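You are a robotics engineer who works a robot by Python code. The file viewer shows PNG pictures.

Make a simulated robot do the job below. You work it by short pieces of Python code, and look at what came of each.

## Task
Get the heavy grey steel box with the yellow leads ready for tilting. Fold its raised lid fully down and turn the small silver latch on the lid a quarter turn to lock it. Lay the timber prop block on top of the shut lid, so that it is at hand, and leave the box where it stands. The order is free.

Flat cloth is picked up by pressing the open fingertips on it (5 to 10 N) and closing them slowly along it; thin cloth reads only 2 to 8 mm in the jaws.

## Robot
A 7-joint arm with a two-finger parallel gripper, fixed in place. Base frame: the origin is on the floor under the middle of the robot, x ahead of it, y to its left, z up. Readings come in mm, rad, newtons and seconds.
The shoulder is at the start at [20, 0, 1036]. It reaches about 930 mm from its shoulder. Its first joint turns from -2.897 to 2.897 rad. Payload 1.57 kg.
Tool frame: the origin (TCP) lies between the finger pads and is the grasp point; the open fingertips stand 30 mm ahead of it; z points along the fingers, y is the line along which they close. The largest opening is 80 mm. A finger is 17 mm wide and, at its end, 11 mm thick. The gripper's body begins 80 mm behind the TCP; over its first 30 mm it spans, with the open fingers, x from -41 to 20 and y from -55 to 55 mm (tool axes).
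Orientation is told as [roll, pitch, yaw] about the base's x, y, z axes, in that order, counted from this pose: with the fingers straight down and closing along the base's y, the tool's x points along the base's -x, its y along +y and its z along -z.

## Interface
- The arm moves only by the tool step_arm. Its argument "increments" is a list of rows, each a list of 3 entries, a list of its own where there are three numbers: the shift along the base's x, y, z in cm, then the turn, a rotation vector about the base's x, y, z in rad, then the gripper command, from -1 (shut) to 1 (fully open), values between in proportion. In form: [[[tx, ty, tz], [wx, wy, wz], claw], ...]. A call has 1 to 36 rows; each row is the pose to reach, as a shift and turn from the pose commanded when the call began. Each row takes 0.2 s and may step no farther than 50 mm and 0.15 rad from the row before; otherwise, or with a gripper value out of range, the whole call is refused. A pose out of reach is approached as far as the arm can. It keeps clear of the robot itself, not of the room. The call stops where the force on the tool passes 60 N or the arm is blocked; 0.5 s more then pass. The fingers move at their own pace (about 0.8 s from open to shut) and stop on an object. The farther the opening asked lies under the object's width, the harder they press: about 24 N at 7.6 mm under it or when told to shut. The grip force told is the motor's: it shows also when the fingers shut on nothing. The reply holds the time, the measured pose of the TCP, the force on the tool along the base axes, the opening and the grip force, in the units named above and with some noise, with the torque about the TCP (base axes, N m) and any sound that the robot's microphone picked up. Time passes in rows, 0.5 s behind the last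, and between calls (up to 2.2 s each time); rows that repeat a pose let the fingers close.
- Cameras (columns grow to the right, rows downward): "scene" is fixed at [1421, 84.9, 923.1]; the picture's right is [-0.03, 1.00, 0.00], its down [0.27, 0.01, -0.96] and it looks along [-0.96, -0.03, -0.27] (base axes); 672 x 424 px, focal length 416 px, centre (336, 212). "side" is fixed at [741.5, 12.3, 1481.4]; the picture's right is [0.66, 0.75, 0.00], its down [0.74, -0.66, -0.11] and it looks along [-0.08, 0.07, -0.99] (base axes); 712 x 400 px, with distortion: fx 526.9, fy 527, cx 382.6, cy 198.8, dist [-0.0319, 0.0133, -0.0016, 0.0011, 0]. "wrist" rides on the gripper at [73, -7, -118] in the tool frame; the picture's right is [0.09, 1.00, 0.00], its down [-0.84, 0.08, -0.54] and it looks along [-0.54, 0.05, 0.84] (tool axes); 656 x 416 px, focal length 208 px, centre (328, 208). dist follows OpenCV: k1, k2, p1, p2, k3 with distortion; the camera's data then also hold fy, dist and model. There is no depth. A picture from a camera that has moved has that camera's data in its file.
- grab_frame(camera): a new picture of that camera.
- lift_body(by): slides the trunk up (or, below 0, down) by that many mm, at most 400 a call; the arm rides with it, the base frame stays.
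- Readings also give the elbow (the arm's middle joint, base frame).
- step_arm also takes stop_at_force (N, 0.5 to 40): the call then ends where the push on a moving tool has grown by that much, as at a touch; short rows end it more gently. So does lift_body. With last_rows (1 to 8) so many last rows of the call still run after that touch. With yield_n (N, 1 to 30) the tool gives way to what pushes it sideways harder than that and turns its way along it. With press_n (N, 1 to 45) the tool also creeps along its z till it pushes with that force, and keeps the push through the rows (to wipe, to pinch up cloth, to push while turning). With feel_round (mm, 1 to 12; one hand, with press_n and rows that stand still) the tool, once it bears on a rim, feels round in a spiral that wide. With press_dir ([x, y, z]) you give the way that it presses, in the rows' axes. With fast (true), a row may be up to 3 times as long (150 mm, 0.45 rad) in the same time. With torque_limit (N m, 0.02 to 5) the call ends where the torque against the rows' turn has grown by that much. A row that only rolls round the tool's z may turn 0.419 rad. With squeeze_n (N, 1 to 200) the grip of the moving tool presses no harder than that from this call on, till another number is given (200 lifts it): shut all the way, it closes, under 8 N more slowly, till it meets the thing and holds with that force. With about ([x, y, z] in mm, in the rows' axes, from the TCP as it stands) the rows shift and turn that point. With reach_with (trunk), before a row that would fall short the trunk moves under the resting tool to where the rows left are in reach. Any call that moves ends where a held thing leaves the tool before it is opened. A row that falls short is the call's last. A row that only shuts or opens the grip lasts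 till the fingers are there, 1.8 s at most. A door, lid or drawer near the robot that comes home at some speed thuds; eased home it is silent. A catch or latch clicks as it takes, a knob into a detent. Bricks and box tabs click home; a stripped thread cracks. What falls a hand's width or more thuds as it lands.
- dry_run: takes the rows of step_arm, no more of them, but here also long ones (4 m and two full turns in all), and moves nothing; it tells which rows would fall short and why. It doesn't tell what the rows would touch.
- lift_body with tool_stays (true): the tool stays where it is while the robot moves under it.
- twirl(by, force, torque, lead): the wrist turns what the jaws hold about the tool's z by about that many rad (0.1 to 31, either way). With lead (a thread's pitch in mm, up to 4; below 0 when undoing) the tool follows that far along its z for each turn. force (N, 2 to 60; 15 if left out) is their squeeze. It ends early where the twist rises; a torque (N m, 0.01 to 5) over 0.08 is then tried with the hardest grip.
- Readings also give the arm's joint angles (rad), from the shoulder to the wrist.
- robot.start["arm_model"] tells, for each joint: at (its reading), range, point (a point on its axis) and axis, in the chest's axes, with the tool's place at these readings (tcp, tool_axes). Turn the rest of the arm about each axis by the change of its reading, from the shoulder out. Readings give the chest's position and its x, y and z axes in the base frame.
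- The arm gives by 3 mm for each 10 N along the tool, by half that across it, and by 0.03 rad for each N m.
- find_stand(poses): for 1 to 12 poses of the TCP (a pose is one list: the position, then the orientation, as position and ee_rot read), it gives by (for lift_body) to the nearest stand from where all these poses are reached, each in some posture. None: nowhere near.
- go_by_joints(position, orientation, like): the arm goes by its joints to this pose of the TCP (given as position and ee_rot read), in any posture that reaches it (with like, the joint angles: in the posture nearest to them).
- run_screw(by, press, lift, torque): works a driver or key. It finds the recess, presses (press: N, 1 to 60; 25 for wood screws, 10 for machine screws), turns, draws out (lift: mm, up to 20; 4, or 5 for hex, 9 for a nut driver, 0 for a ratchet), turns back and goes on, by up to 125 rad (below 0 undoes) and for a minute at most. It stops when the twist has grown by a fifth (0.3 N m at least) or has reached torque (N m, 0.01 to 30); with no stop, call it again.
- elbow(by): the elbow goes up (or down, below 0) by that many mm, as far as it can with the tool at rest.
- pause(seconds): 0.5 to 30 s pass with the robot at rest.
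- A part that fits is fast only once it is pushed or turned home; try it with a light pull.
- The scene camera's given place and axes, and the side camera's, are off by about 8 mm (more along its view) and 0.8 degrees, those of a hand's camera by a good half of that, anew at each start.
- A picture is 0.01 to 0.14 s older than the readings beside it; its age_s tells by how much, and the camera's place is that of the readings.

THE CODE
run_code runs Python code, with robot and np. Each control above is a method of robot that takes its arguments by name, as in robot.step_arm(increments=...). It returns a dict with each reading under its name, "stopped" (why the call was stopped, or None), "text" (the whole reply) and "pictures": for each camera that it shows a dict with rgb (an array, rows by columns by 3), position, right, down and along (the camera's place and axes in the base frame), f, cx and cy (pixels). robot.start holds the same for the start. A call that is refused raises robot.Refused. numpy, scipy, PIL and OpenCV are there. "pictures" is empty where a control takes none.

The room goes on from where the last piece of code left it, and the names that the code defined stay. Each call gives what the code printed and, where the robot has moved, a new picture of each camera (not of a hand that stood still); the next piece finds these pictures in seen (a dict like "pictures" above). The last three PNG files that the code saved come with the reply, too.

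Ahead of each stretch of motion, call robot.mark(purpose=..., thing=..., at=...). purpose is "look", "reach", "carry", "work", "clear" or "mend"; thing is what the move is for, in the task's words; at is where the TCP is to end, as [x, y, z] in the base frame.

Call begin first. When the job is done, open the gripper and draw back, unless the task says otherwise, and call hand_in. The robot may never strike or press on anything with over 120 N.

Request:
begin()

```text
The code runs in /workdir/runs/start0.
time: 0.0
position: [479.6, -46.0, 926.3]
ee_rot: [0.001, -0.001, 0.001]
ft_force: [0.6, 0.4, 0.6]
moment: [0.04, -0.03, -0.01]
opening: 80.1
grasp_force: 0.0
joint angles: [0.096, 0.433, -0.002, 1.85, 0.0, 0.859, -0.098]
elbow: [201.3, -16.1, 1345.4]
trunk travel left (down, up): [-216.0, 264.0]
chest position: [-0.6, 0.6, 1036.1]
chest axes: [[1.0, 0.0, 0.0], [0.0, 1.0, 0.0], [0.0, 0.0, 1.0]]
at 0 s; pictures: scene, wrist, side
```

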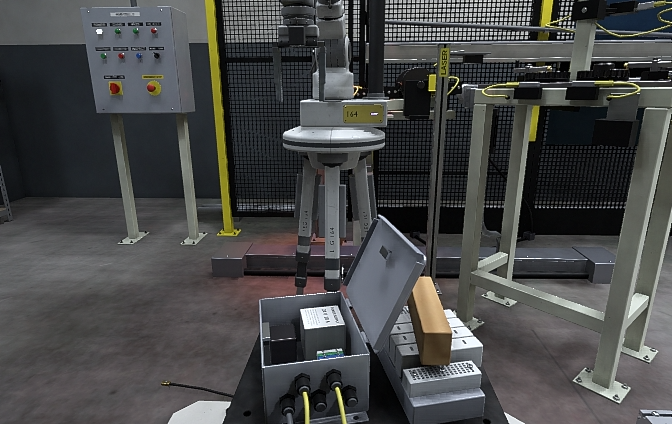

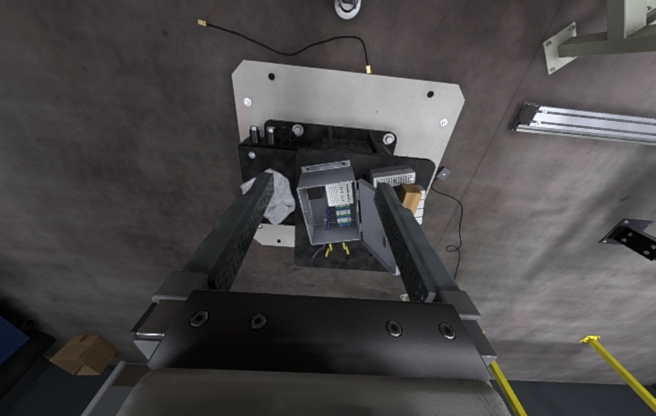

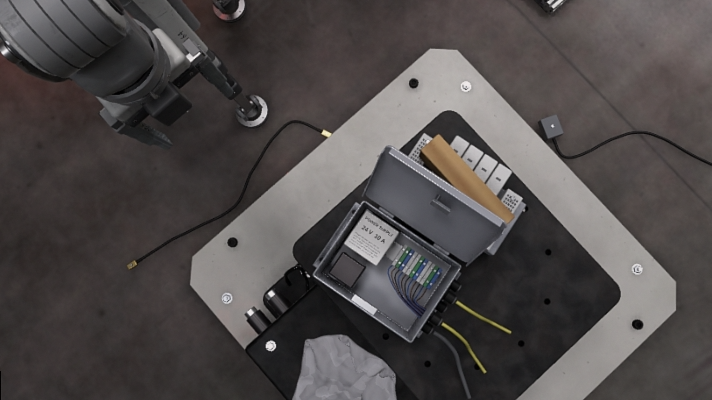

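```python
from PIL import Image
import cv2, json
S=robot.start
print(S.keys())
for k,v in S['pictures'].items():
    print(k,{a:(b if a!='rgb' else b.shape) for a,b in v.items()})
print(S['arm_model'])
def crop(p,box,s,name):
    im=Image.fromarray(p['rgb']).crop(box)
    im=im.resize((im.width*s,im.height*s),Image.BICUBIC); im.save(name)
P0=S['pictures']
crop(P0['scene'],(230,190,520,424),4,'a.png')
crop(P0['side'],(290,110,550,370),4,'b.png')
crop(P0['wrist'],(270,140,450,290),6,'c.png')
```

```text
dict_keys(['stopped', 'text', 'time', 'position', 'ee_rot', 'ft_force', 'moment', 'opening', 'grasp_force', 'joint angles', 'elbow', 'trunk travel left (down, up)', 'chest position', 'chest axes', 'pictures', 'arm_model'])
scene {'position': array([1421. ,   84.9,  923.1]), 'right': array([-0.0268,  0.9996,  0.    ]), 'down': array([ 0.2689,  0.0072, -0.9632]), 'along': array([-0.9628, -0.0258, -0.2689]), 'f': 416.5, 'cx': 336.0, 'cy': 212.0, 'age_s': 0.1, 'rgb': (424, 672, 3)}
wrist {'position': array([ 407.4,  -51.6, 1044.8]), 'right': array([-0.0925,  0.9957,  0.0011]), 'down': array([0.8369, 0.0772, 0.5418]), 'along': array([ 0.5394,  0.0511, -0.8405]), 'f': 207.7, 'cx': 328.0, 'cy': 208.0, 'age_s': 0.097, 'rgb': (416, 656, 3)}
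side {'position': array([ 741.5,   12.3, 1481.4]), 'right': array([0.664 , 0.7477, 0.    ]), 'down': array([ 0.7433, -0.6602, -0.1077]), 'along': array([-0.0806,  0.0715, -0.9942]), 'f': 526.9, 'cx': 382.6, 'cy': 198.8, 'fy': 527.0, 'dist': array([-0.0319,  0.0133, -0.0016,  0.0011,  0.    ]), 'model': 'radial', 'age_s': 0.088, 'rgb': (400, 712, 3)}
{'at': [0.09634, 0.43214, -0.00122, 1.8504, 0.00052, 0.85905, -0.09791], 'range': [[-2.86234, 2.86234], [-1.46608, 2.05949], [-2.56563, 2.56563], [0.03491, 2.56563], [-2.86234, 2.86234], [-2.00713, 2.00713], [-3.00197, 3.00197]], 'point': [[20.0, 0.0, -140.0], [20.0, 0.0, 0.0], [65.0, -4.4, 98.1], [201.0, -17.5, 312.6], [305.2, -27.8, 267.4], [479.4, -44.9, 116.4], [479.4, -44.9, 46.4]], 'axis': [[0.0, 0.0, -1.0], [0.0962, 0.9954, 0.0], [0.4169, -0.0403, 0.9081], [0.0974, 0.9952, -0.0005], [0.7536, -0.0741, -0.6532], [0.0978, 0.9952, -0.0001], [0.0, -0.0001, -1.0]], 'slides': [False, False, False, False, False, False, False], 'tcp': [479.4, -44.9, -108.6], 'tool_axes': [[-1.0, 0.0, 0.0], [0.0, 1.0, -0.0001], [0.0, -0.0001, -1.0]]}
at 0 s; pictures: a.png, b.png, c.png
```

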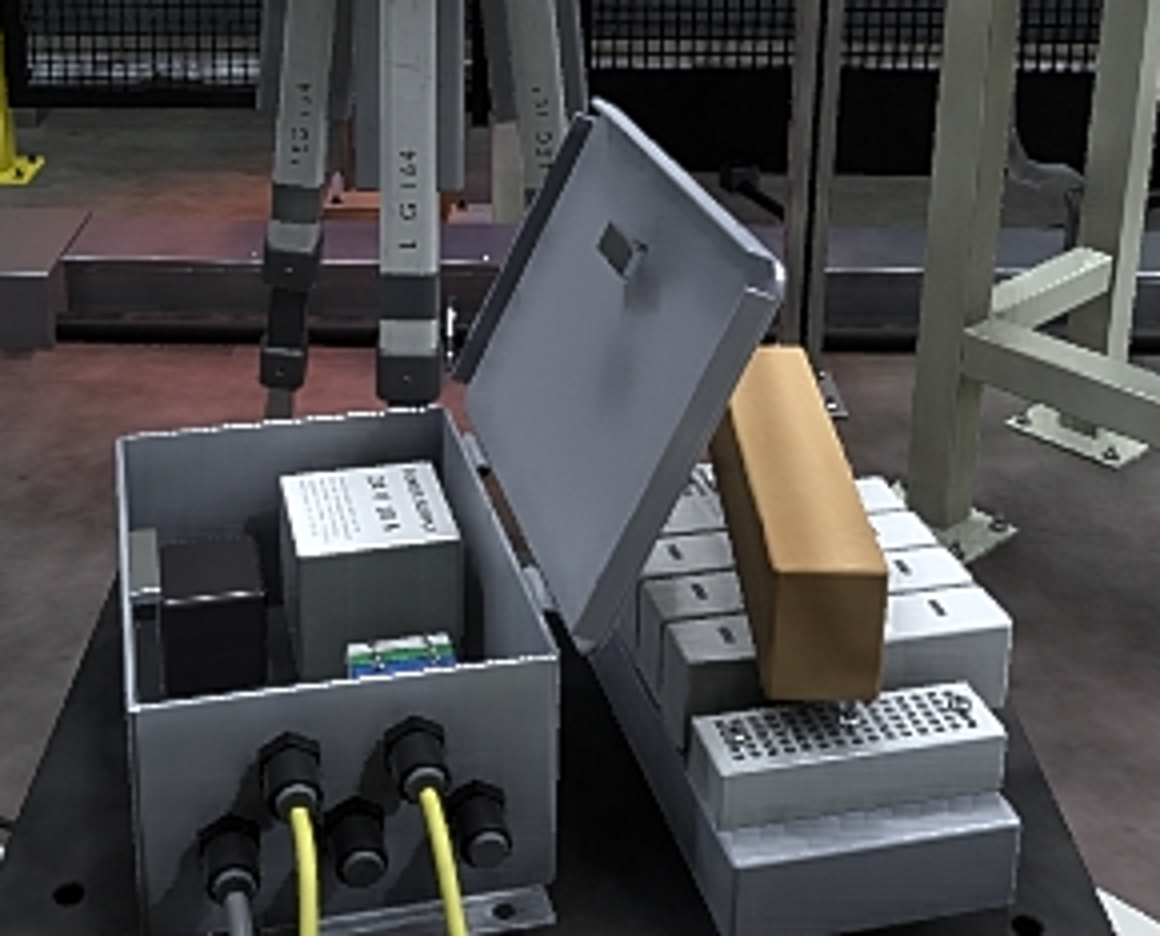

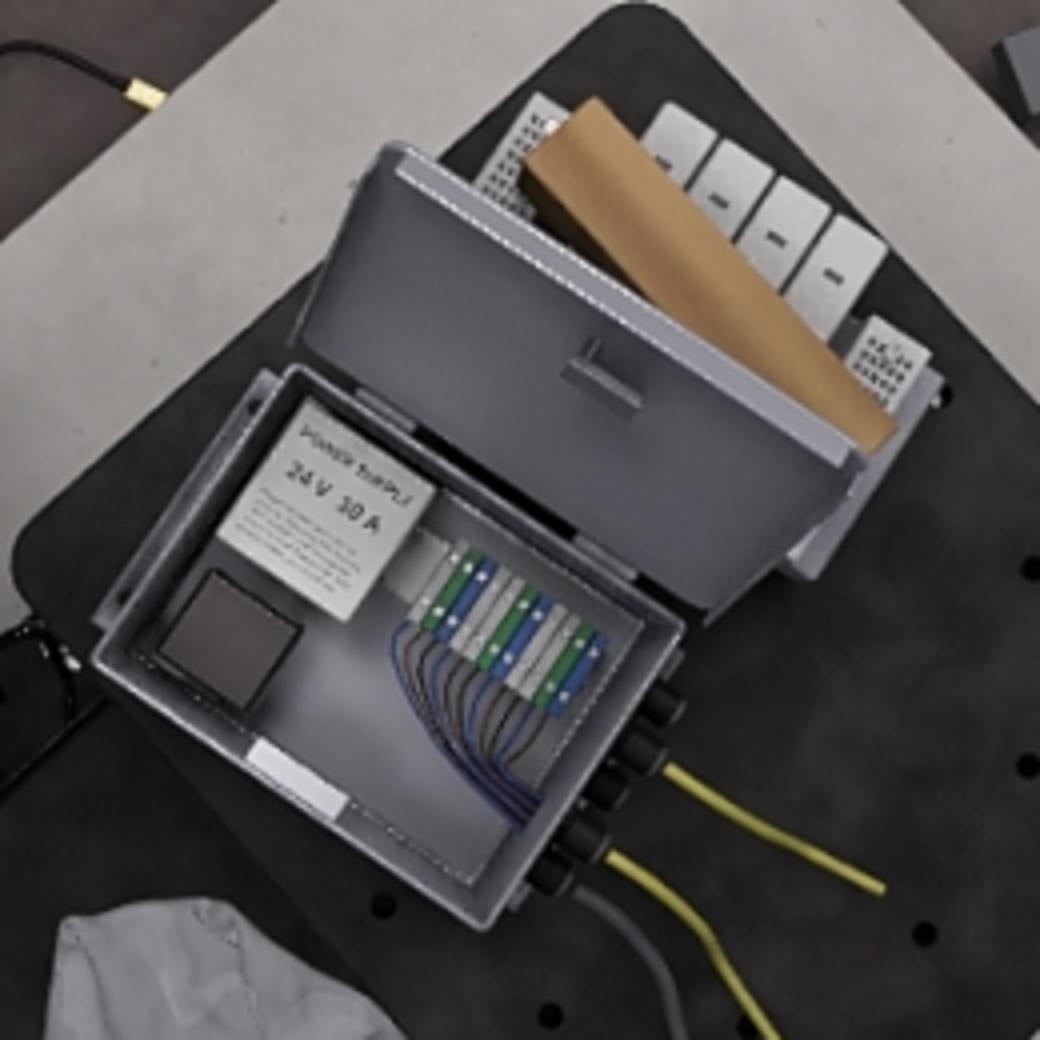

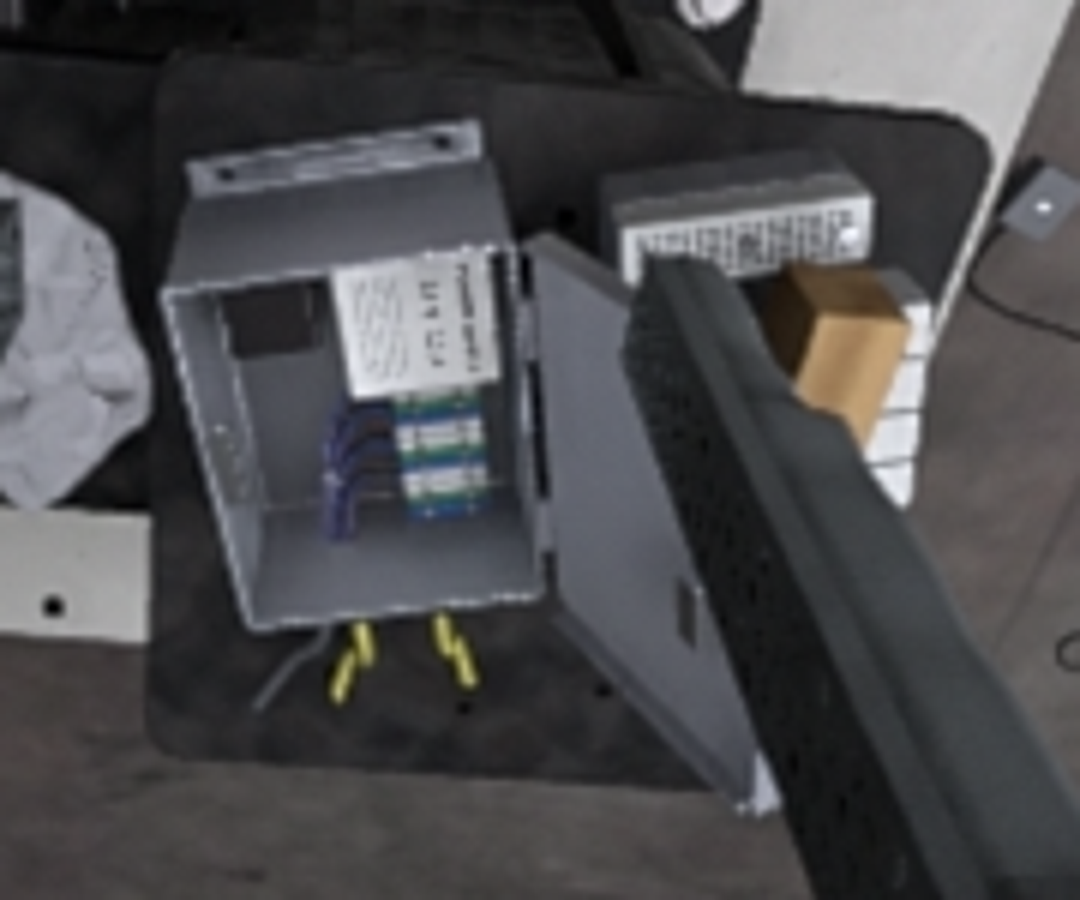

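```python
def ray(p,u,v):
    x=(u-p['cx'])/p['f']; y=(v-p['cy'])/p.get('fy',p['f'])
    if 'dist' in p and p['dist'] is not None:
        K=np.array([[p['f'],0,p['cx']],[0,p.get('fy',p['f']),p['cy']],[0,0,1]])
        x,y=cv2.undistortPoints(np.array([[[u,v]]],float),K,np.array(p['dist']))[0,0]
    d=np.array(p['along'])+x*np.array(p['right'])+y*np.array(p['down'])
    return np.array(p['position'],float),d/np.linalg.norm(d)
def proj(p,X):
    d=np.array(X,float)-p['position']; z=d@p['along']; x=d@p['right']/z; y=d@p['down']/z
    if 'dist' in p and p['dist'] is not None:
        k1,k2,p1,p2,k3=p['dist']; r2=x*x+y*y; s=1+k1*r2+k2*r2*r2+k3*r2**3
        x,y=x*s+2*p1*x*y+p2*(r2+2*x*x), y*s+p1*(r2+2*y*y)+2*p2*x*y
    return np.array([p['cx']+p['f']*x,p['cy']+p.get('fy',p['f'])*y])
def tri(obs):
    A=np.zeros((3,3));b=np.zeros(3)
    for p,u,v in obs:
        o,d=ray(p,u,v); M=np.eye(3)-np.outer(d,d); A+=M;b+=M@o
    X=np.linalg.solve(A,b)
    return X,[np.round(proj(p,X)-(u,v),1) for p,u,v in obs]
def onz(p,u,v,z):
    o,d=ray(p,u,v); return o+d*(z-o[2])/d[2]
sc=lambda u,v:(P0['scene'],230+u/4,190+v/4)
sd=lambda u,v:(P0['side'],290+u/4,110+v/4)
wr=lambda u,v:(P0['wrist'],270+u/6,140+v/6)
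np.set_printoptions(suppress=True,precision=3,linewidth=150)
pts={'A':[sc(118,440),sd(95,660),wr(165,293)],'B':[sc(443,408),sd(295,365),wr(515,247)],'C':[sc(557,655),sd(685,622),wr(540,597)],'D':[sc(133,710),sd(483,930),wr(250,630)],
'lidN':[sc(597,100),sd(398,143)],'lidF':[sc(785,270),sd(865,455),wr(778,808)],
'lipF':[sc(748,285),sd(842,466)],
'blkN-':[sd(525,160),wr(820,318)],'blkN+':[sd(595,97),sc(803,348),wr(908,322)],'blkF+':[sc(886,572),sd(898,425)],
'ps1':[sc(280,478),sd(217,535),wr(333,268)],'ps2':[sc(298,556),sd(345,622),wr(352,398)],'ps3':[sc(460,538),sd(438,487),wr(497,380)],
'cam':[sc(618,250),sd(603,385),wr(687,612)],'camroot':[sc(642,247),sd(594,345)]}
for k,o in pts.items():
    X,e=tri(o);print(k,X.round(1),e)
```

```text
A [681.2 -99.6 534.3] [array([-6.9,  0.3]), array([-0.4, -2.8]), array([3.9, 0.7])]
B [643.8  57.6 532.9] [array([-7.9,  1.3]), array([ 1.7, -2.6]), array([4. , 0.6])]
C [849.5 107.9 530.2] [array([-8.9,  1.2]), array([ 1.2, -0. ]), array([3.9, 0.2])]
D [886.8 -50.5 531.1] [array([-8.1,  0.2]), array([-0.1, -1.3]), array([ 3.2, -0. ])]
lidN [624.2 140.1 693.8] [array([-4.7,  0.5]), array([ 4.7, -4. ])]
lidF [832.5 189.6 683.1] [array([-10.4,   3.4]), array([ 3.5, -0.9]), array([4.6, 1.2])]
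lipF [828.5 184.2 679.5] [array([-5.3,  0.8]), array([ 4.3, -3.1])]
blkN- [649.3 183.6 563.4] [array([-0.9,  2. ]), array([ 1.5, -0.3])]
blkN+ [649.3 234.6 566.4] [array([ 3.1, -1.4]), array([-9.8,  3.4]), array([6.1, 1.2])]
blkF+ [844.3 239.2 566.8] [array([-6.3,  0.8]), array([ 4.6, -3.1])]
ps1 [674.4 -22.2 509.4] [array([-7.5,  1. ]), array([ 0.1, -2.8]), array([3.9, 0.9])]
ps2 [745.1  -5.6 509.4] [array([-7.9,  0.7]), array([ 0.3, -1.7]), array([3.9, 0.4])]
ps3 [728.4  67.6 508.6] [array([-8.3,  1.3]), array([ 0.8, -1.2]), array([4.3, 0.5])]
cam [745.3 135.1 657.5] [array([-9. ,  2.5]), array([ 1.9, -0.8]), array([5.4, 1.1])]
camroot [730.7 151.4 656.8] [array([-6.3,  0.7]), array([ 5.5, -4.5])]
at 0 s; pictures: none, as the robot has not moved
```

```python
from PIL import ImageDraw
from scipy.spatial.transform import Rotation as Rot
R0=np.diag([-1.,1,-1])
def Rtool(e): return Rot.from_euler('xyz',e).as_matrix()@R0
def cropm(p,box,s,name,pts=(),lines=(),gain=1.0,gam=1.0):
    a=(255*np.clip((p['rgb']/255.*gain),0,1)**gam).astype(np.uint8)
    im=Image.fromarray(a).crop(box)
    im=im.resize((im.width*s,im.height*s),Image.BICUBIC); d=ImageDraw.Draw(im)
    f=lambda X:tuple((proj(p,X)-box[:2])*s)
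    for X in pts:
        u,v=f(X); d.ellipse((u-2,v-2,u+2,v+2),fill=(255,0,0))
    for L in lines:
        d.line([f(X) for X in L],fill=(0,255,0),width=1)
    im.save(name)
def fingerpts(r):
    R=Rtool(r['ee_rot']);t=np.array(r['position']);h=r['opening']/2
    return [t+R@np.array([x,s*y,30]) for s in(-1,1) for x in(-8.5,8.5) for y in (h,h+11)]
fp=fingerpts(S)
cropm(P0['scene'],(250,0,370,120),8,'a.png',fp,gam=0.6)
cropm(P0['side'],(90,0,250,160),6,'b.png',fp,gam=0.6)
cropm(P0['wrist'],(200,140,460,320),4,'c.png',fp,gam=0.6)
```

```text
at 0 s; pictures: a.png, b.png, c.png
```

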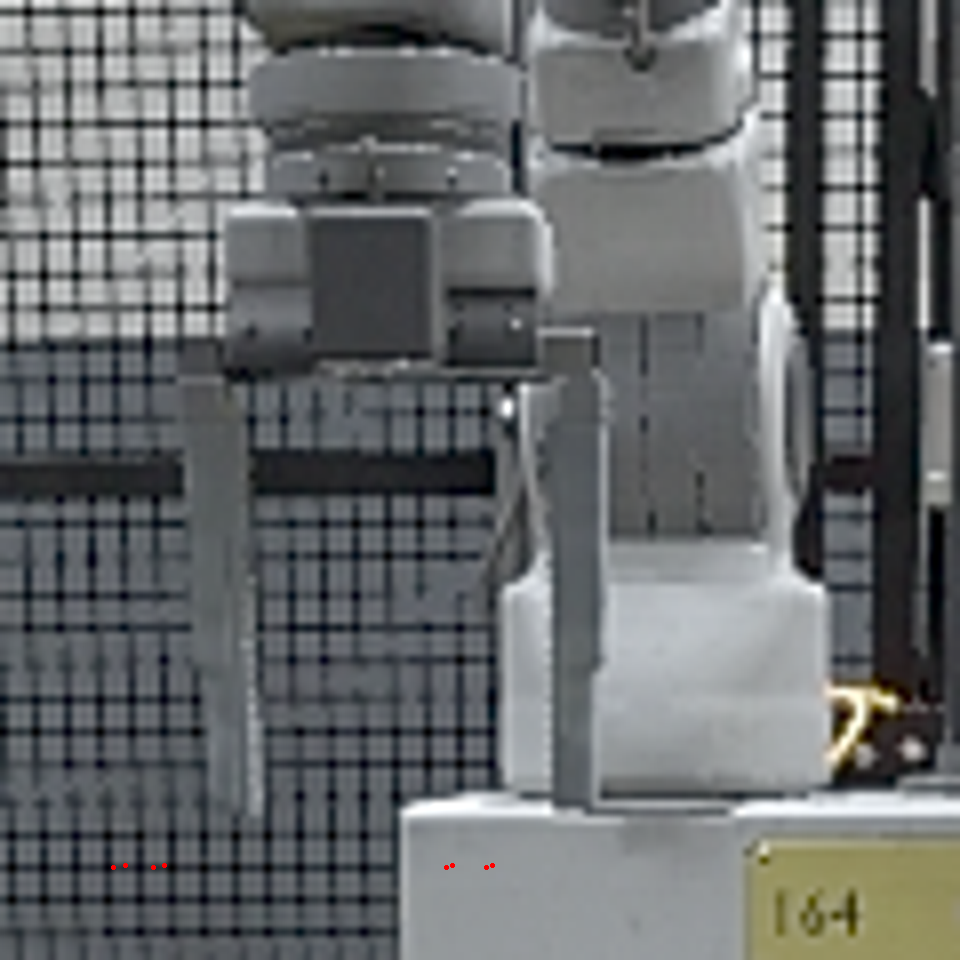

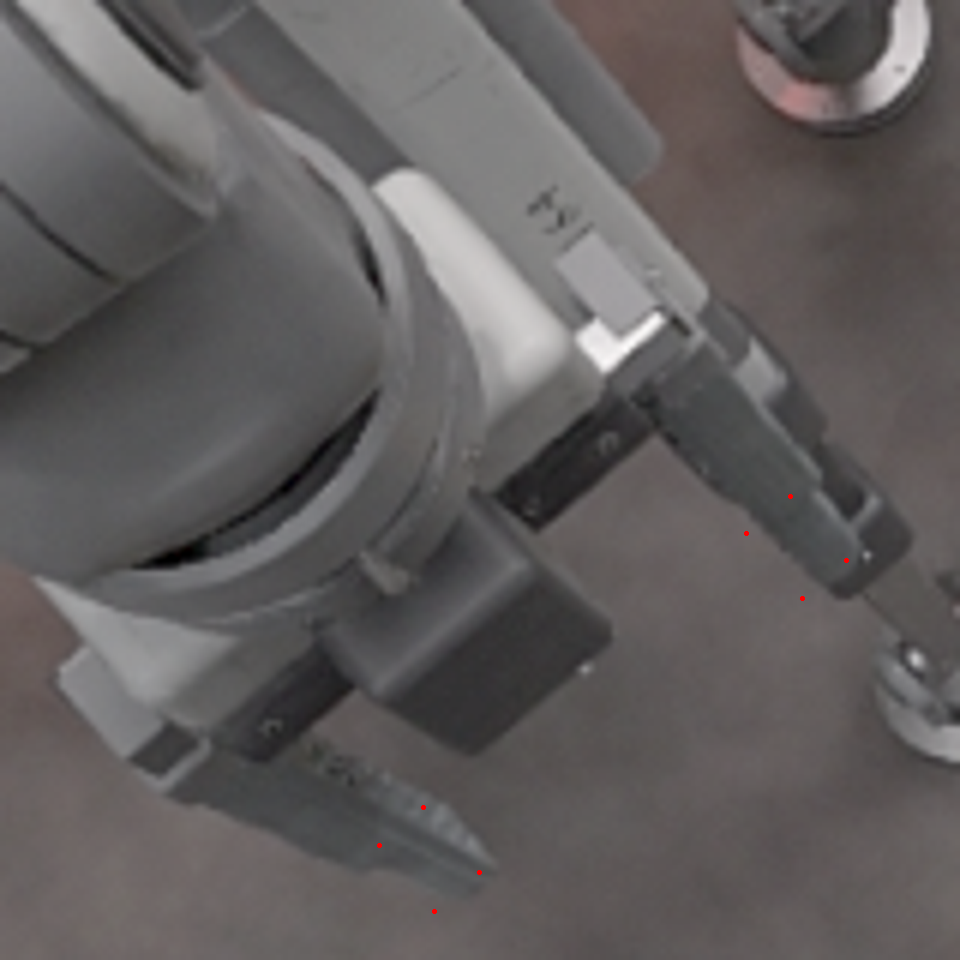

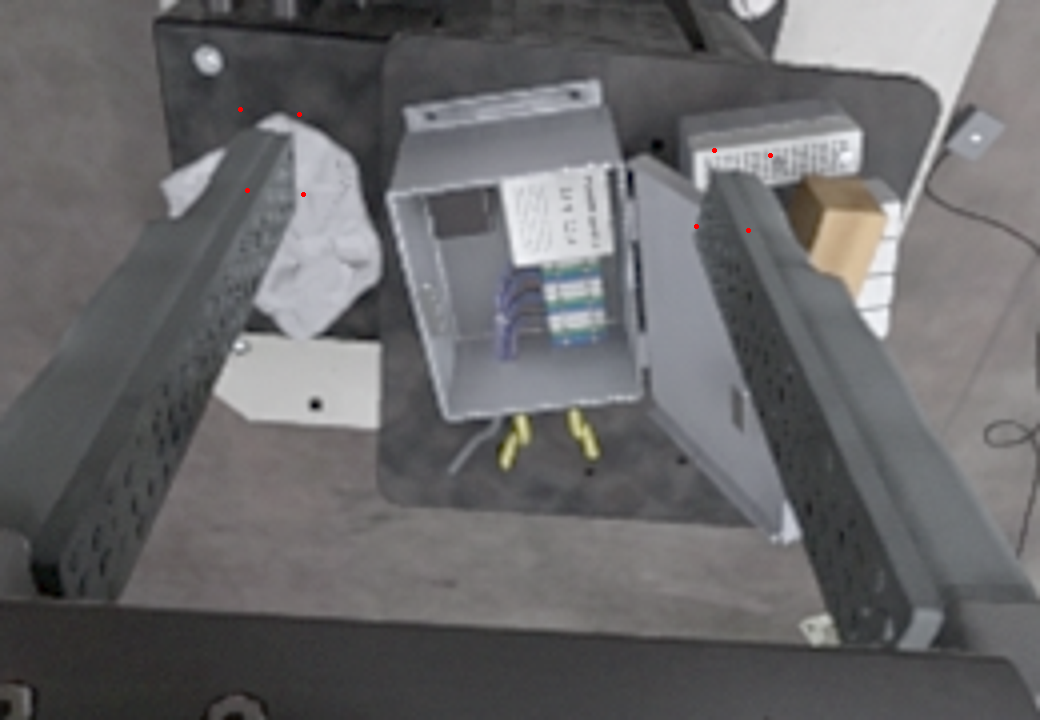

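```python
def avg(cam,n=6):
    fs=[robot.grab_frame(camera=cam) for _ in range(n)]
    ps=[f['pictures'][cam] for f in fs]
    p=dict(ps[-1]); p['rgb']=np.mean([q['rgb'].astype(float) for q in ps],0).round().astype(np.uint8)
    for k in('position','right','down','along'): p[k]=np.mean([q[k] for q in ps],0)
    return p,fs[-1]
A0={}
for c in('scene','side','wrist'):
    A0[c],f=avg(c)
print(f.keys(), f['text'])
def tiles(lst,name,h=10,s=10,cols=5,gam=0.7):
    rows=(len(lst)+cols-1)//cols
    W=Image.new('RGB',(cols*2*h*s,rows*2*h*s))
    for i,(p,u,v) in enumerate(lst):
        a=(255*(p['rgb']/255.)**gam).astype(np.uint8)
        u0,v0=int(round(u))-h,int(round(v))-h
        im=Image.fromarray(a).crop((u0,v0,u0+2*h,v0+2*h)).resize((2*h*s,2*h*s),Image.BICUBIC)
        d=ImageDraw.Draw(im);x,y=(u-u0)*s,(v-v0)*s
        d.ellipse((x-2,y-2,x+2,y+2),fill=(255,0,0));d.text((3,3),f"{i}: {u:.1f},{v:.1f}",fill=(0,255,0));d.rectangle((0,0,2*h*s-1,2*h*s-1),outline=(0,0,255))
        W.paste(im,((i%cols)*2*h*s,(i//cols)*2*h*s))
    W.save(name)
a,b,c=A0['scene'],A0['side'],A0['wrist']
tiles([(b,132,265),(c,202,22),(a,166,383),(b,327,133),(c,368,70),(b,233,242),(c,271,76),(b,413,83),(c,430,94),(b,227,298),(c,247,101),(b,466,87),(c,444,122),(b,271,346),(c,252,155),(b,552,126),(c,444,174),(b,386,336),(a,247,413),(b,427,364),(c,347,258),(b,521,343),(c,370,255),(a,486,421),(b,525,209)],'a.png')
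cropm(a,(230,190,520,424),4,'b.png',gam=0.7)
cropm(b,(290,110,550,370),4,'c.png',gam=0.7)
```

```text
dict_keys(['stopped', 'text', 'taken', 'pictures']) taken
at 0 s; pictures: a.png, b.png, c.png
```

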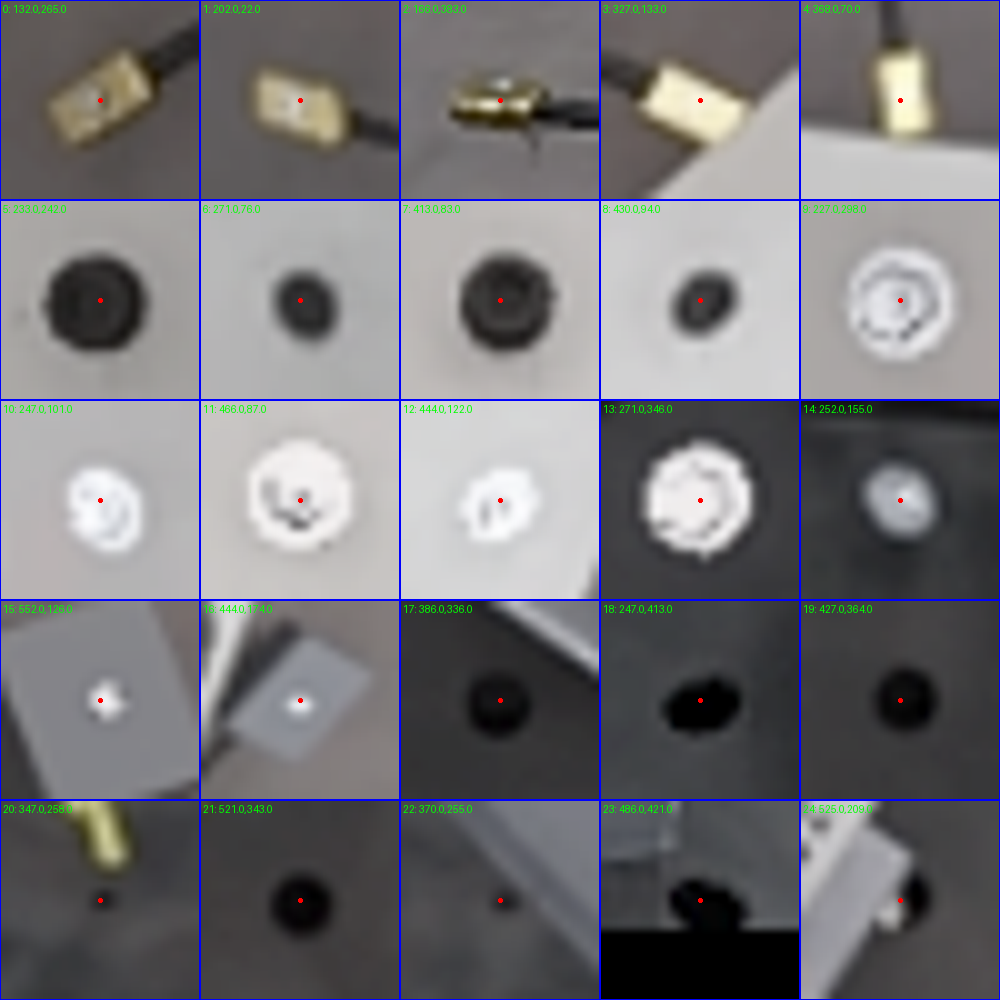

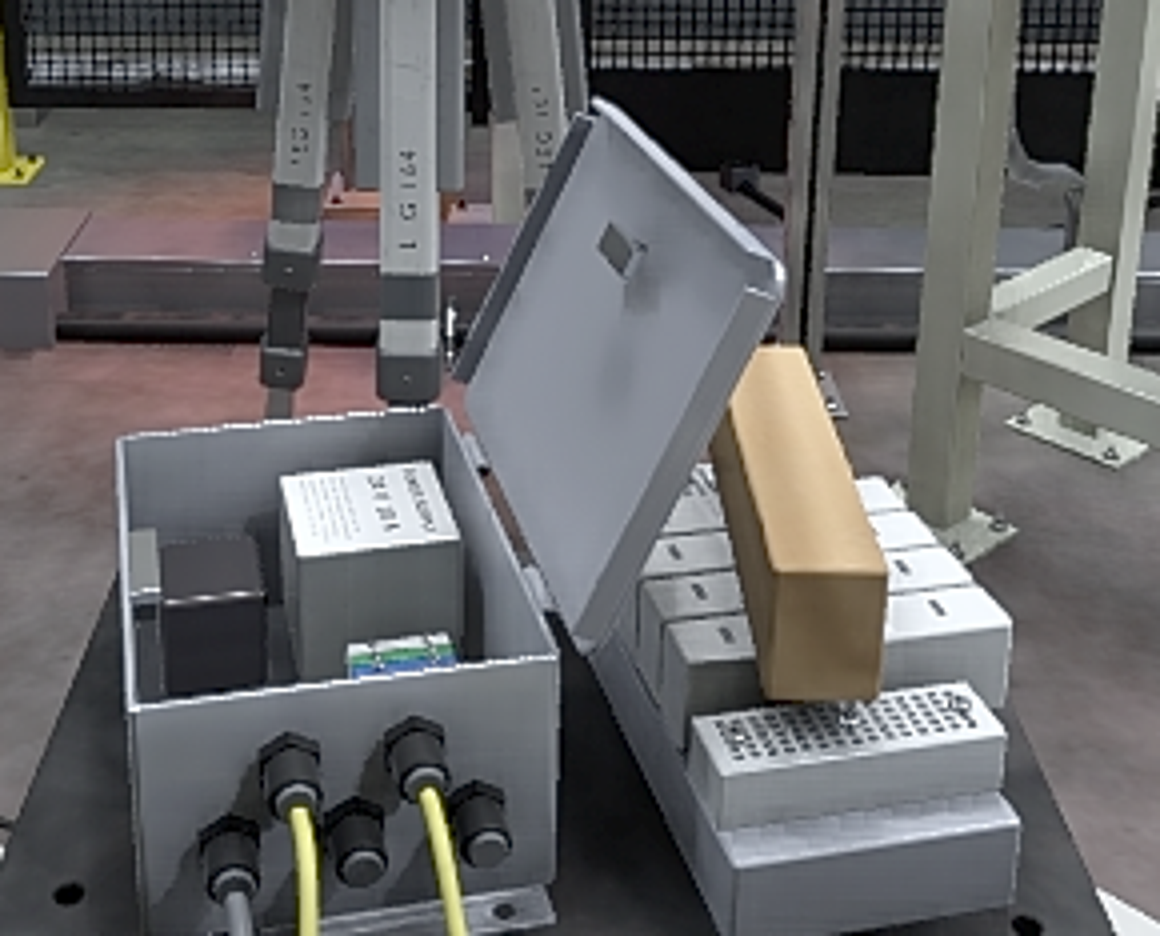

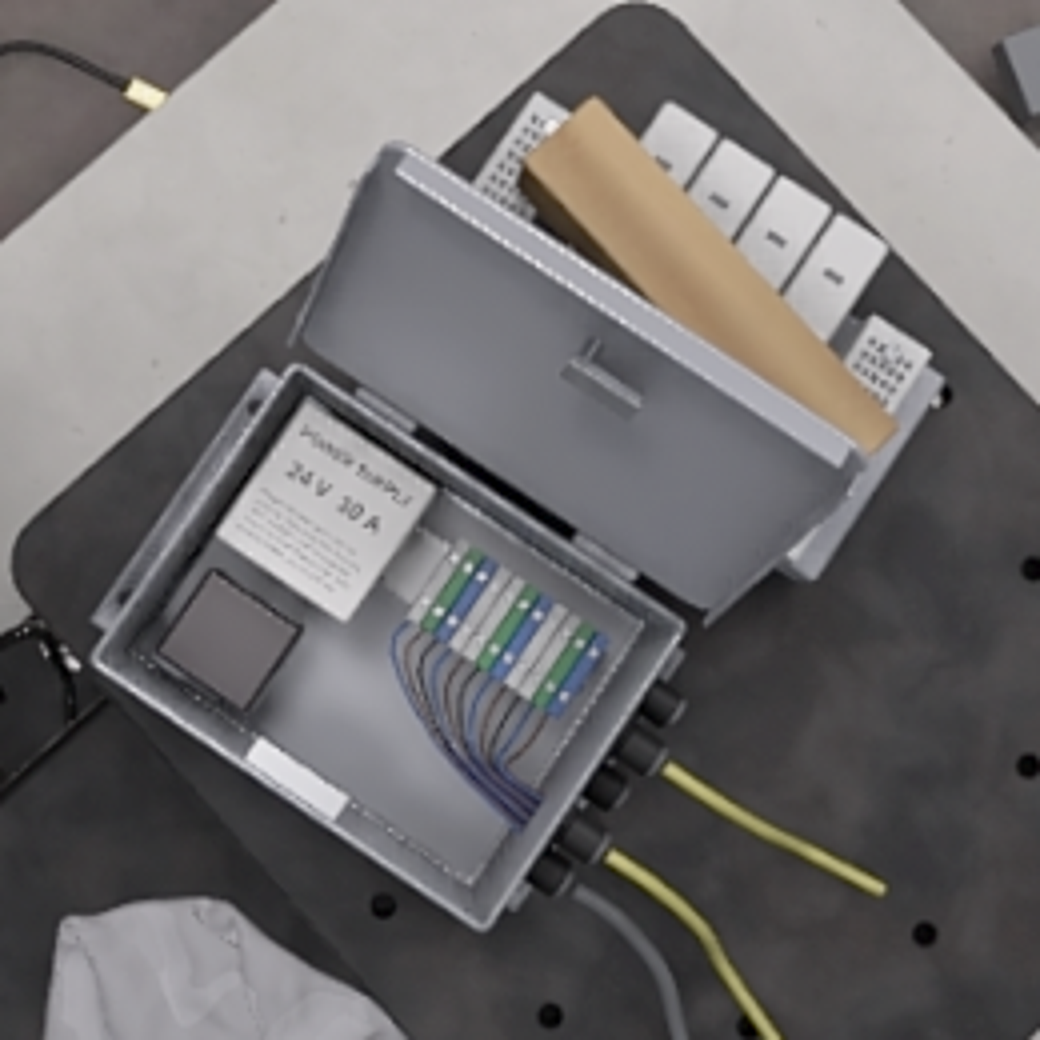

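```python
from scipy.optimize import least_squares
for k in P0: P0[k]['name']=k; A0[k]['name']=k
def corr(p,c):
    M=np.array([p['right'],p['down'],p['along']],float).T
    M2=M@Rot.from_rotvec(c[3:]).as_matrix()
    q=dict(p); q['position']=np.array(p['position'])+M@c[:3]; q['right'],q['down'],q['along']=M2.T
    return q
a,b,c=P0['scene'],P0['side'],P0['wrist']
OBS={k:list(pts[k]) for k in('A','B','C','D','lidN','lidF','lipF','blkN-','blkN+','blkF+','ps1','ps2','ps3','cam','camroot')}
OBS.update({'cab':[(b,132,264.8),(c,201.9,22.6),(a,165.7,383.4)],'h1':[(b,232.7,242.3),(c,271.5,76.5)],'h2':[(b,413.6,83.3),(c,430.4,94.2)],
'b1':[(b,227.1,298.2),(c,247.5,101.9)],'b2':[(b,465.9,86.6),(c,443.8,122.5)],'b3':[(b,270.8,345.7),(c,252.1,155.1)],'dev':[(b,552.5,126),(c,444,174.5)],
'h3':[(b,385.8,336.5),(a,247.2,413.5)],'h4':[(b,521.1,343.6),(c,347.3,258)],'h5':[(b,547.2,301.5),(c,370.4,255.1)],'h6':[(b,525.2,208.8),(a,486.7,421.7)],
'f1':[sd(123,597),wr(226,175)],'f2':[sd(255,407),wr(442,143)],'ps4':[sc(432,463),sd(308,399)],'kp1':[sc(155,531),sd(260,738)],'kp2':[sc(160,591),sd(348,798)]})
def tp(r,v): return np.array(r['position'])+Rtool(r['ee_rot'])@np.array(v,float)
KN=[(a,250+236/8,815/8,tp(S,[0,-45.5,30]),1.),(a,250+573/8,809/8,tp(S,[0,45.5,30]),1.),
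(b,90+497/6,868/6,tp(S,[-7,-40,30]),1.5),(b,90+832/6,586/6,tp(S,[-7,40,30]),2),
(c,200+294/4,140+171/4,tp(S,[0,-40,30]),1.5),(c,200+704/4,140+207/4,tp(S,[0,40,30]),1.5)]
SIG={'lidN':1.5,'lidF':1.5,'cam':1.,'camroot':1.5}
LEV=[('A','B'),('A','C'),('A','D'),('ps1','ps2'),('ps1','ps3'),('ps1','ps4'),('h1','h2'),('b1','b2'),('h3','h4'),('h3','h5'),('h3','h6'),('f1','f2'),('blkN+','blkF+'),('blkN+','blkN-')]
CI={'scene':0,'side':1,'wrist':2}
def BA(verbose=True):
    global CC,XP
    names=list(OBS); x0=np.concatenate([np.zeros(18)]+[tri(OBS[n])[0] for n in names])
    def res(x):
        C=x[:18].reshape(3,6)*[1,1,1,1e-3,1e-3,1e-3]; X=dict(zip(names,x[18:].reshape(-1,3))); r=[];cache={}
        def cp(p):
            if id(p) not in cache: cache[id(p)]=corr(p,C[CI[p['name']]])
            return cache[id(p)]
        for n in names:
            for p,u,v in OBS[n]: r+=list((proj(cp(p),X[n])-(u,v))/SIG.get(n,0.5))
        for p,u,v,Y,s in KN: r+=list((proj(cp(p),Y)-(u,v))/s)
        for m,n in LEV: r.append((X[m][2]-X[n][2])/0.7)
        r.append((X['cab'][2]-6)/4)
        for i,s in enumerate((1,1,.55)): r+=list(C[i]/(s*np.array([7,7,11,.012,.012,.012])))
        return np.array(r)
    s=least_squares(res,x0,loss='soft_l1',f_scale=2)
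    CC=s.x[:18].reshape(3,6)*[1,1,1,1e-3,1e-3,1e-3]; XP=dict(zip(names,s.x[18:].reshape(-1,3)))
    sd_=np.sqrt(np.diag(np.linalg.inv(s.jac.T@s.jac)))[18:].reshape(-1,3)
    if verbose:
        print(CC,s.cost)
        for i,n in enumerate(names): print(n,XP[n].round(1),sd_[i].round(1),[list(np.round(proj(fix(p),XP[n])-(u,v),1).tolist()) for p,u,v in OBS[n]])
        print([np.round(proj(fix(p),Y)-(u,v),1).tolist() for p,u,v,Y,s_ in KN])
def fix(p,name=None): return corr(p,CC[CI[name or p['name']]])
BA()
```

```text
[[-7.82   1.343 15.665 -0.01  -0.022 -0.001]
 [-3.281  2.704  0.548  0.001 -0.003  0.005]
 [ 0.301 -2.996 -1.107  0.     0.004 -0.002]] 20.091679836495487
A [ 681.3 -109.5  526.5] [2.4 1.9 2.5] [[0.3, -0.0], [-0.2, 0.1], [-0.2, 0.2]]
B [641.8  47.2 526.6] [2.4 1.8 2.5] [[0.0, -0.0], [0.3, -0.3], [-0.8, -0.1]]
C [846.3  99.2 526.6] [3.3 2.4 2.6] [[0.1, -0.1], [0.0, 0.4], [0.3, -0.6]]
D [886.  -58.5 526.5] [3.4 2.4 2.6] [[-0.3, -0.1], [0.4, -0.1], [-0.0, -0.4]]
lidN [620.6 125.  684. ] [3.2 2.6 3.7] [[1.4, -0.2], [-0.8, 0.7]]
lidF [828.3 179.9 680.2] [3.5 2.8 3. ] [[-0.8, 0.2], [0.6, -0.6], [-0.1, 0.2]]
lipF [826.1 169.3 673.7] [3.  2.4 2.4] [[0.9, -0.1], [-0.6, 0.5]]
blkN- [645.7 181.3 563.4] [2.5 2.1 2.7] [[0.1, 0.1], [-0.0, -0.2]]
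blkN+ [645.2 223.6 563.3] [2.6 2.3 2.6] [[0.0, -0.1], [-0.8, 0.4], [1.0, 0.3]]
blkF+ [841.4 223.3 563.2] [3.4 2.7 2.6] [[-0.0, -0.1], [0.1, 0.0]]
ps1 [673.8 -32.  503.2] [2.5 1.8 2.5] [[0.1, -0.0], [-0.2, -0.2], [-0.3, 0.6]]
ps2 [743.9 -14.8 503.3] [2.8 2.  2.6] [[0.0, 0.0], [-0.0, 0.1], [0.1, -0.2]]
ps3 [726.2  58.4 503.4] [2.8 2.  2.6] [[0.1, 0.1], [-0.2, 0.2], [0.3, -0.2]]
cam [742.2 125.8 653.3] [2.8 2.2 2.6] [[0.1, 0.0], [-0.2, 0.3], [0.6, 0.0]]
camroot [728.  136.  649.1] [3.4 2.6 3.6] [[-0.6, 0.1], [0.4, -0.4]]
cab [ 286.9 -537.4    5.5] [4.9 4.4 3.7] [[-0.1, 0.2], [0.0, 0.0], [0.2, 0.0]]
h1 [ 434.2 -278.2   33.4] [4.  3.9 9.4] [[-0.1, 0.1], [0.2, 0.0]]
h2 [433.8 394.7  33.4] [4.5 4.9 9.4] [[0.0, -0.1], [-0.1, 0.0]]
b1 [ 539.2 -389.1   28.3] [4.3 4.6 8.9] [[-0.0, -0.0], [-0.0, 0.0]]
b2 [539.2 500.   28.3] [4.9 5.5 8.9] [[0.0, -0.1], [-0.1, 0.0]]
b3 [ 718.3 -338.5  191.7] [4.  3.9 7.9] [[0.0, -0.0], [-0.1, -0.0]]
dev [786.2 601.5  33.4] [ 6.   6.9 11.1] [[-0.0, 0.1], [0.2, -0.0]]
h3 [860.1 -95.7 419. ] [3.5 2.6 3.2] [[-0.1, -0.1], [0.0, 0.2]]
h4 [1049.2   93.9  418.9] [4.8 3.4 3.2] [[0.0, -0.1], [-0.2, 0.1]]
h5 [1024.2  188.8  418.9] [4.7 3.5 3.2] [[-0.1, -0.1], [-0.1, 0.3]]
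h6 [860.7 283.9 418.9] [4.  3.1 3.2] [[0.2, -0.0], [-0.1, -0.1]]
f1 [661.  -90.2 425.9] [2.8 2.1 4.1] [[0.2, -0.1], [-0.3, -0.1]]
f2 [633.6  21.5 425.8] [2.7 2.1 4.1] [[-0.1, -0.1], [-0.0, 0.1]]
ps4 [655.4  41.7 503.1] [2.6 1.9 2.6] [[-0.2, -0.1], [0.2, -0.1]]
kp1 [756.7 -76.9 522.5] [2.8 2.  2.7] [[-0.1, -0.0], [0.1, -0.1]]
kp2 [802.9 -65.3 522.3] [3.  2.2 2.8] [[-0.1, -0.0], [0.1, -0.1]]
[[-0.3, -0.3], [-0.5, 0.2], [0.6, -1.0], [-1.8, -0.0], [1.1, 0.2], [-1.2, -0.4]]
at 0 s; pictures: none, as the robot has not moved
```

```python
def boxframe():
    global BC,U,N,Z,YAW
    BC=np.mean([XP[k] for k in 'ABCD'],0)
    u=XP['C']-XP['B']+XP['D']-XP['A']; YAW=np.arctan2(u[1],u[0])
    U=np.array([np.cos(YAW),np.sin(YAW),0]);N=np.array([-U[1],U[0],0]);Z=np.array([0,0,1.])
boxframe(); print(BC,np.degrees(YAW))
tob=lambda X:np.array([(X-BC)@U,(X-BC)@N,X[2]-BC[2]])
frb=lambda u,n,z:BC+u*U+n*N+z*Z
def trif(o): return tri([(fix(p),u,v) for p,u,v in o])
for k in('A','B','C','D','lidN','lidF','lipF','cam','camroot','kp1','kp2'): print(k,tob(XP[k]).round(1))
for k,o in {'k1':[sd(358,390),sc(467,437)],'k2':[sd(415,428),sc(484,469)],'k3':[sd(577,535),sc(529,572)],'k4':[sd(635,577),sc(552,613)],
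 'skN_top':[sd(378,155),sc(578,114)],'skN_bot':[sd(290,343),sc(449,377),wr(548,233)],'skF_bot':[sd(706,624),sc(570,634)],'lipN':[sd(398,172),sc(594,104)],'lipF':[sd(841,466),sc(765,280)],'skF_top':[sd(849,494),sc(747,286)],
 'outF':[sd(864,460),sc(783,290)],'t1':[sd(563,373),sc(597,243)],'t2':[sd(574,360),sc(612,222)],'t3':[sd(642,402),sc(636,252)],'t4':[sd(632,417),sc(622,277)]}.items():
    X,e=trif(o);print(k,tob(X).round(1),e)
for k,(p,u,v) in {'F-':sc(775,572),'F+':sc(886,572),'N-':sd(525,160),'N+':sd(595,96),'F+s':sd(898,425)}.items(): print(k,onz(fix(p),u,v,563.3))
o,d=ray(fix(a),*sc(768,698)[1:]);print(o+d*(841-o[0])/d[0]);o,d=ray(fix(a),*sc(879,698)[1:]);print(o+d*(841-o[0])/d[0])
print(S['text'])
```

```text
[763.85   -5.402 526.536] 14.113922578848063
A [-105.5  -80.8   -0. ]
B [-105.5   80.8    0. ]
C [105.4  81.3   0. ]
D [105.5 -81.3  -0. ]
lidN [-107.1  161.4  157.5]
lidF [107.7 164.  153.7]
lipF [103.  154.3 147.2]
cam [ 11.  132.5 126.8]
camroot [ -0.3 145.9 122.6]
kp1 [-24.4 -67.6  -4. ]
kp2 [ 23.3 -67.6  -4.2]
k1 [-75.7  86.6  -1.3] [array([-0.1,  0. ]), array([ 0.1, -0. ])]
k2 [-44.4  87.2  -2. ] [array([ 0.1, -0.2]), array([-0.2, -0. ])]
k3 [43.2 87.  -2.9] [array([-0.3,  0.2]), array([ 0.3, -0. ])]
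k4 [75.5 86.9 -1.8] [array([ 0.2, -0.3]), array([-0.4,  0. ])]
skN_top [-112.1  153.4  149.4] [array([-1.4,  1.2]), array([ 1.4, -0.2])]
skN_bot [-114.2   89.8   11.9] [array([ 0.1, -2.3]), array([1.9, 0.1]), array([-2.7,  0.7])]
skF_bot [111.3  85.   12.7] [array([-0.3,  0.2]), array([ 0.3, -0. ])]
lipN [-100.2  154.2  157.6] [array([ 0.3, -0.3]), array([-0.4,  0. ])]
lipF [103.6 157.  148.7] [array([ 1.1, -0.9]), array([-1.5,  0.2])]
skF_top [111.1 148.2 150.4] [array([ 0.4, -0.4]), array([-0.6,  0.1])]
outF [109.5 163.  146.8] [array([ 0.5, -0.4]), array([-0.6,  0.1])]
t1 [ -4.7 128.3 124.4] [array([-0.2,  0.1]), array([ 0.2, -0. ])]
t2 [ -4.  134.2 133.9] [array([ 0. , -0.1]), array([-0.1, -0. ])]
t3 [ 27.1 135.2 132.1] [array([-0.1,  0.1]), array([ 0.1, -0. ])]
t4 [ 27.6 129.3 121.6] [array([-0.2,  0.1]), array([ 0.2, -0. ])]
F- [843.47  181.216 563.3  ]
F+ [841.793 223.299 563.3  ]
N- [645.517 181.22  563.3  ]
N+ [644.948 223.754 563.3  ]
F+s [841.132 223.199 563.3  ]
[841.    181.924 505.647]
[841.    224.777 506.937]
time: 0.0
position: [479.6, -46.0, 926.3]
ee_rot: [0.001, -0.001, 0.001]
ft_force: [0.6, 0.4, 0.6]
moment: [0.04, -0.03, -0.01]
opening: 80.1
grasp_force: 0.0
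joint angles: [0.096, 0.433, -0.002, 1.85, 0.0, 0.859, -0.098]
elbow: [201.3, -16.1, 1345.4]
trunk travel left (down, up): [-216.0, 264.0]
chest position: [-0.6, 0.6, 1036.1]
chest axes: [[1.0, 0.0, 0.0], [0.0, 1.0, 0.0], [0.0, 0.0, 1.0]]
at 0 s; pictures: none, as the robot has not moved
```

```python
rad=np.radians
Rx=lambda d:Rot.from_euler('x',d,degrees=True).as_matrix()
Ry=lambda d:Rot.from_euler('y',d,degrees=True).as_matrix()
Rz=lambda d:Rot.from_euler('z',d,degrees=True).as_matrix()
eul=lambda R:Rot.from_matrix(R@R0.T).as_euler('xyz')
HN,HZ=87.,-2.; LR=172.5; MS=-7.5; MO=4.5
def lidpt(th,u,r,m):
    t=rad(th); return frb(u,HN-r*np.cos(t)+m*np.sin(t),HZ+r*np.sin(t)+m*np.cos(t))
def fork(th,phi,d,w,off=0.,u=-62,p=24):
    # skirt's front edge lies on the inner face of the -n finger (off = gap), d from its tip
    B=Rz(np.degrees(YAW))@Rx(phi); y=B@[0,1,0]; z=B@[0,0,-1]
    return lidpt(th,u,LR,MS)+y*(w/2-off)+z*(d-30), B@Ry(-p)@R0, w
pose=lambda X,R:[float(v) for v in list(X)+list(eul(R))]
L0=frb(0,-50,2.5)
tests={'lid0':fork(115,-15,20,40)[:2],'lid1':fork(60,15,20,40)[:2],'lid2':fork(0,28,5,60)[:2]}
for p in(12,15,18,22):
    for yw in (14,-76,59):
        R=Rz(-4)@Ry(-p)@Rz(yw+4)@R0; tests[f'latch{p}_{yw}']=(L0+[0,0,8]-R[:,2]*30,R)
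    tests[f'blk{p}']=(np.array([743.,202,550]),Ry(-p)@R0)
for k,(X,R) in tests.items():
    r=robot.find_stand(poses=[pose(X,R)]); print(k,X.round(),r['text'])
```

```text
lid0 [661. 149. 689.] by: -100.0
lid1 [701. -10. 685.] by: -100.0
lid2 [721. -89. 553.] by: None
latch12_14 [770. -53. 566.] by: None
latch12_-76 [770. -53. 566.] by: None
latch12_59 [770. -53. 566.] by: None
blk12 [743. 202. 550.] by: None
latch15_14 [768. -53. 566.] by: None
latch15_-76 [768. -53. 566.] by: None
latch15_59 [768. -53. 566.] by: None
blk15 [743. 202. 550.] by: None
latch18_14 [767. -53. 566.] by: None
latch18_-76 [767. -53. 566.] by: None
latch18_59 [767. -53. 566.] by: None
blk18 [743. 202. 550.] by: None
latch22_14 [765. -53. 565.] by: -200.0
latch22_-76 [765. -53. 565.] by: -200.0
latch22_59 [765. -53. 565.] by: -200.0
blk22 [743. 202. 550.] by: None
at 0 s; pictures: scene, wrist, side
```

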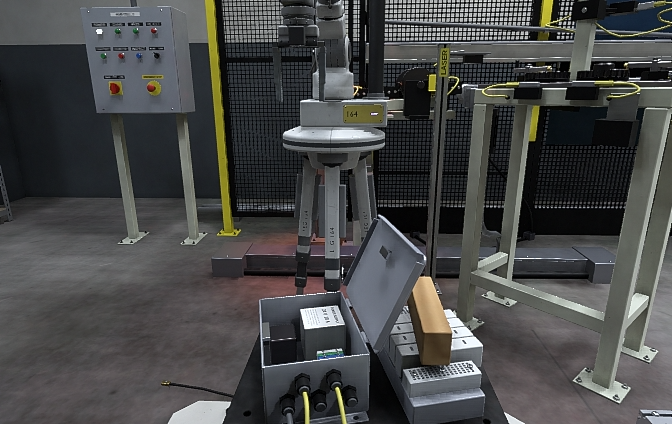

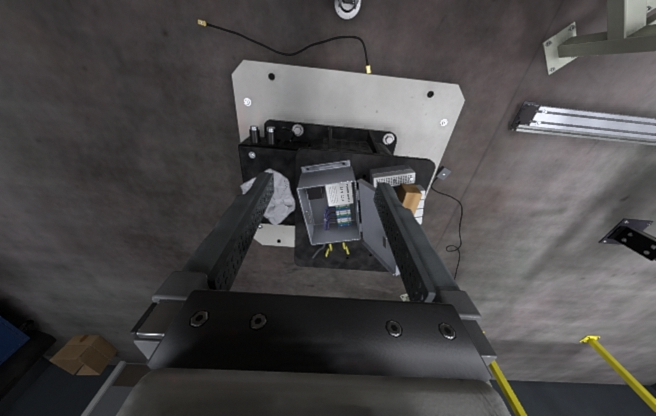

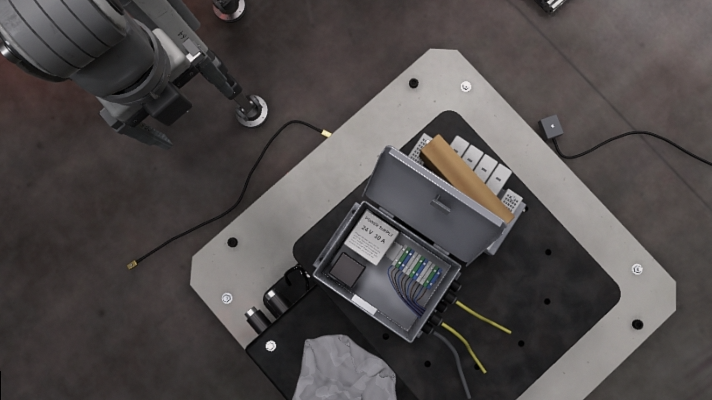

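```python
from scipy.spatial.transform import Slerp
wd=lambda X,R,zs=836:np.linalg.norm(X-225*R[:,2]-[20,0,zs])
for p in(28,32):
    for k,(X,R) in {'lid0':fork(115,-15,20,40,u=-68,p=p)[:2],'lid30':fork(30,24,20,40,u=-68,p=p)[:2],'lid2':fork(0,25,5,60,u=-68,p=p)[:2],'blk':(np.array([743.,202,550]),Ry(-p)@R0)}.items():
        print(p,k,X.round(),wd(X,R).round(),robot.find_stand(poses=[pose(X,R)])['text'])
CMD=[np.array(S['position'],float),Rtool(S['ee_rot']),80.]
LOG=[]
def rows(W):
    return [[[float(v) for v in (X-CMD[0])/10],[float(v) for v in Rot.from_matrix(R@CMD[1].T).as_rotvec()],float(np.clip(w/40-1,-1,1))] for X,R,w in W]
def sync(r):
    CMD[0]=np.array(r['position'],float);CMD[1]=Rtool(r['ee_rot'])
def go(W,**kw):
    r=robot.step_arm(increments=rows(W),**kw); LOG.append(r)
    for k,p in r['pictures'].items(): p['name']=k
    X,R,w=W[-1]; print(r['text']); print('err',np.array(r['position'])-X,Rot.from_matrix(Rtool(r['ee_rot'])@R.T).as_rotvec(),'stopped',r['stopped'])
    CMD[:]=[X.copy(),R.copy(),w]
    if r['stopped'] or 'yield_n' in kw or 'press_n' in kw: sync(r)
    return r
def dry(W): print(robot.dry_run(increments=rows(W))['text'])
def ease(t): return t*t*(3-2*t)
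def path(X1,R1,w1,n,via=(),start=None,e=ease):
    X0,Ra,w0=start or CMD; sl=Slerp([0,1],Rot.from_matrix([Ra,R1])); out=[]
    for i in range(1,n+1):
        s=min(1,e(i/n)); Q=[X0]+[np.array(v,float) for v in via]+[np.array(X1,float)]
        while len(Q)>1: Q=[(1-s)*Q[j]+s*Q[j+1] for j in range(len(Q)-1)]
        out.append((Q[0],sl(s).as_matrix(),w0+(w1-w0)*s))
    return out
```

```text
28 lid0 [655. 148. 689.] 550.0 by: -100.0
28 lid30 [711. -72. 622.] 634.0 by: -200.0
28 lid2 [715. -89. 552.] 652.0 by: -200.0
28 blk [743. 202. 550.] 655.0 by: -200.0
32 lid0 [655. 148. 689.] 535.0 by: 0.0
32 lid30 [711. -72. 622.] 621.0 by: -200.0
32 lid2 [715. -89. 552.] 640.0 by: -200.0
32 blk [743. 202. 550.] 644.0 by: -200.0
at 0 s; pictures: scene, wrist, side
```

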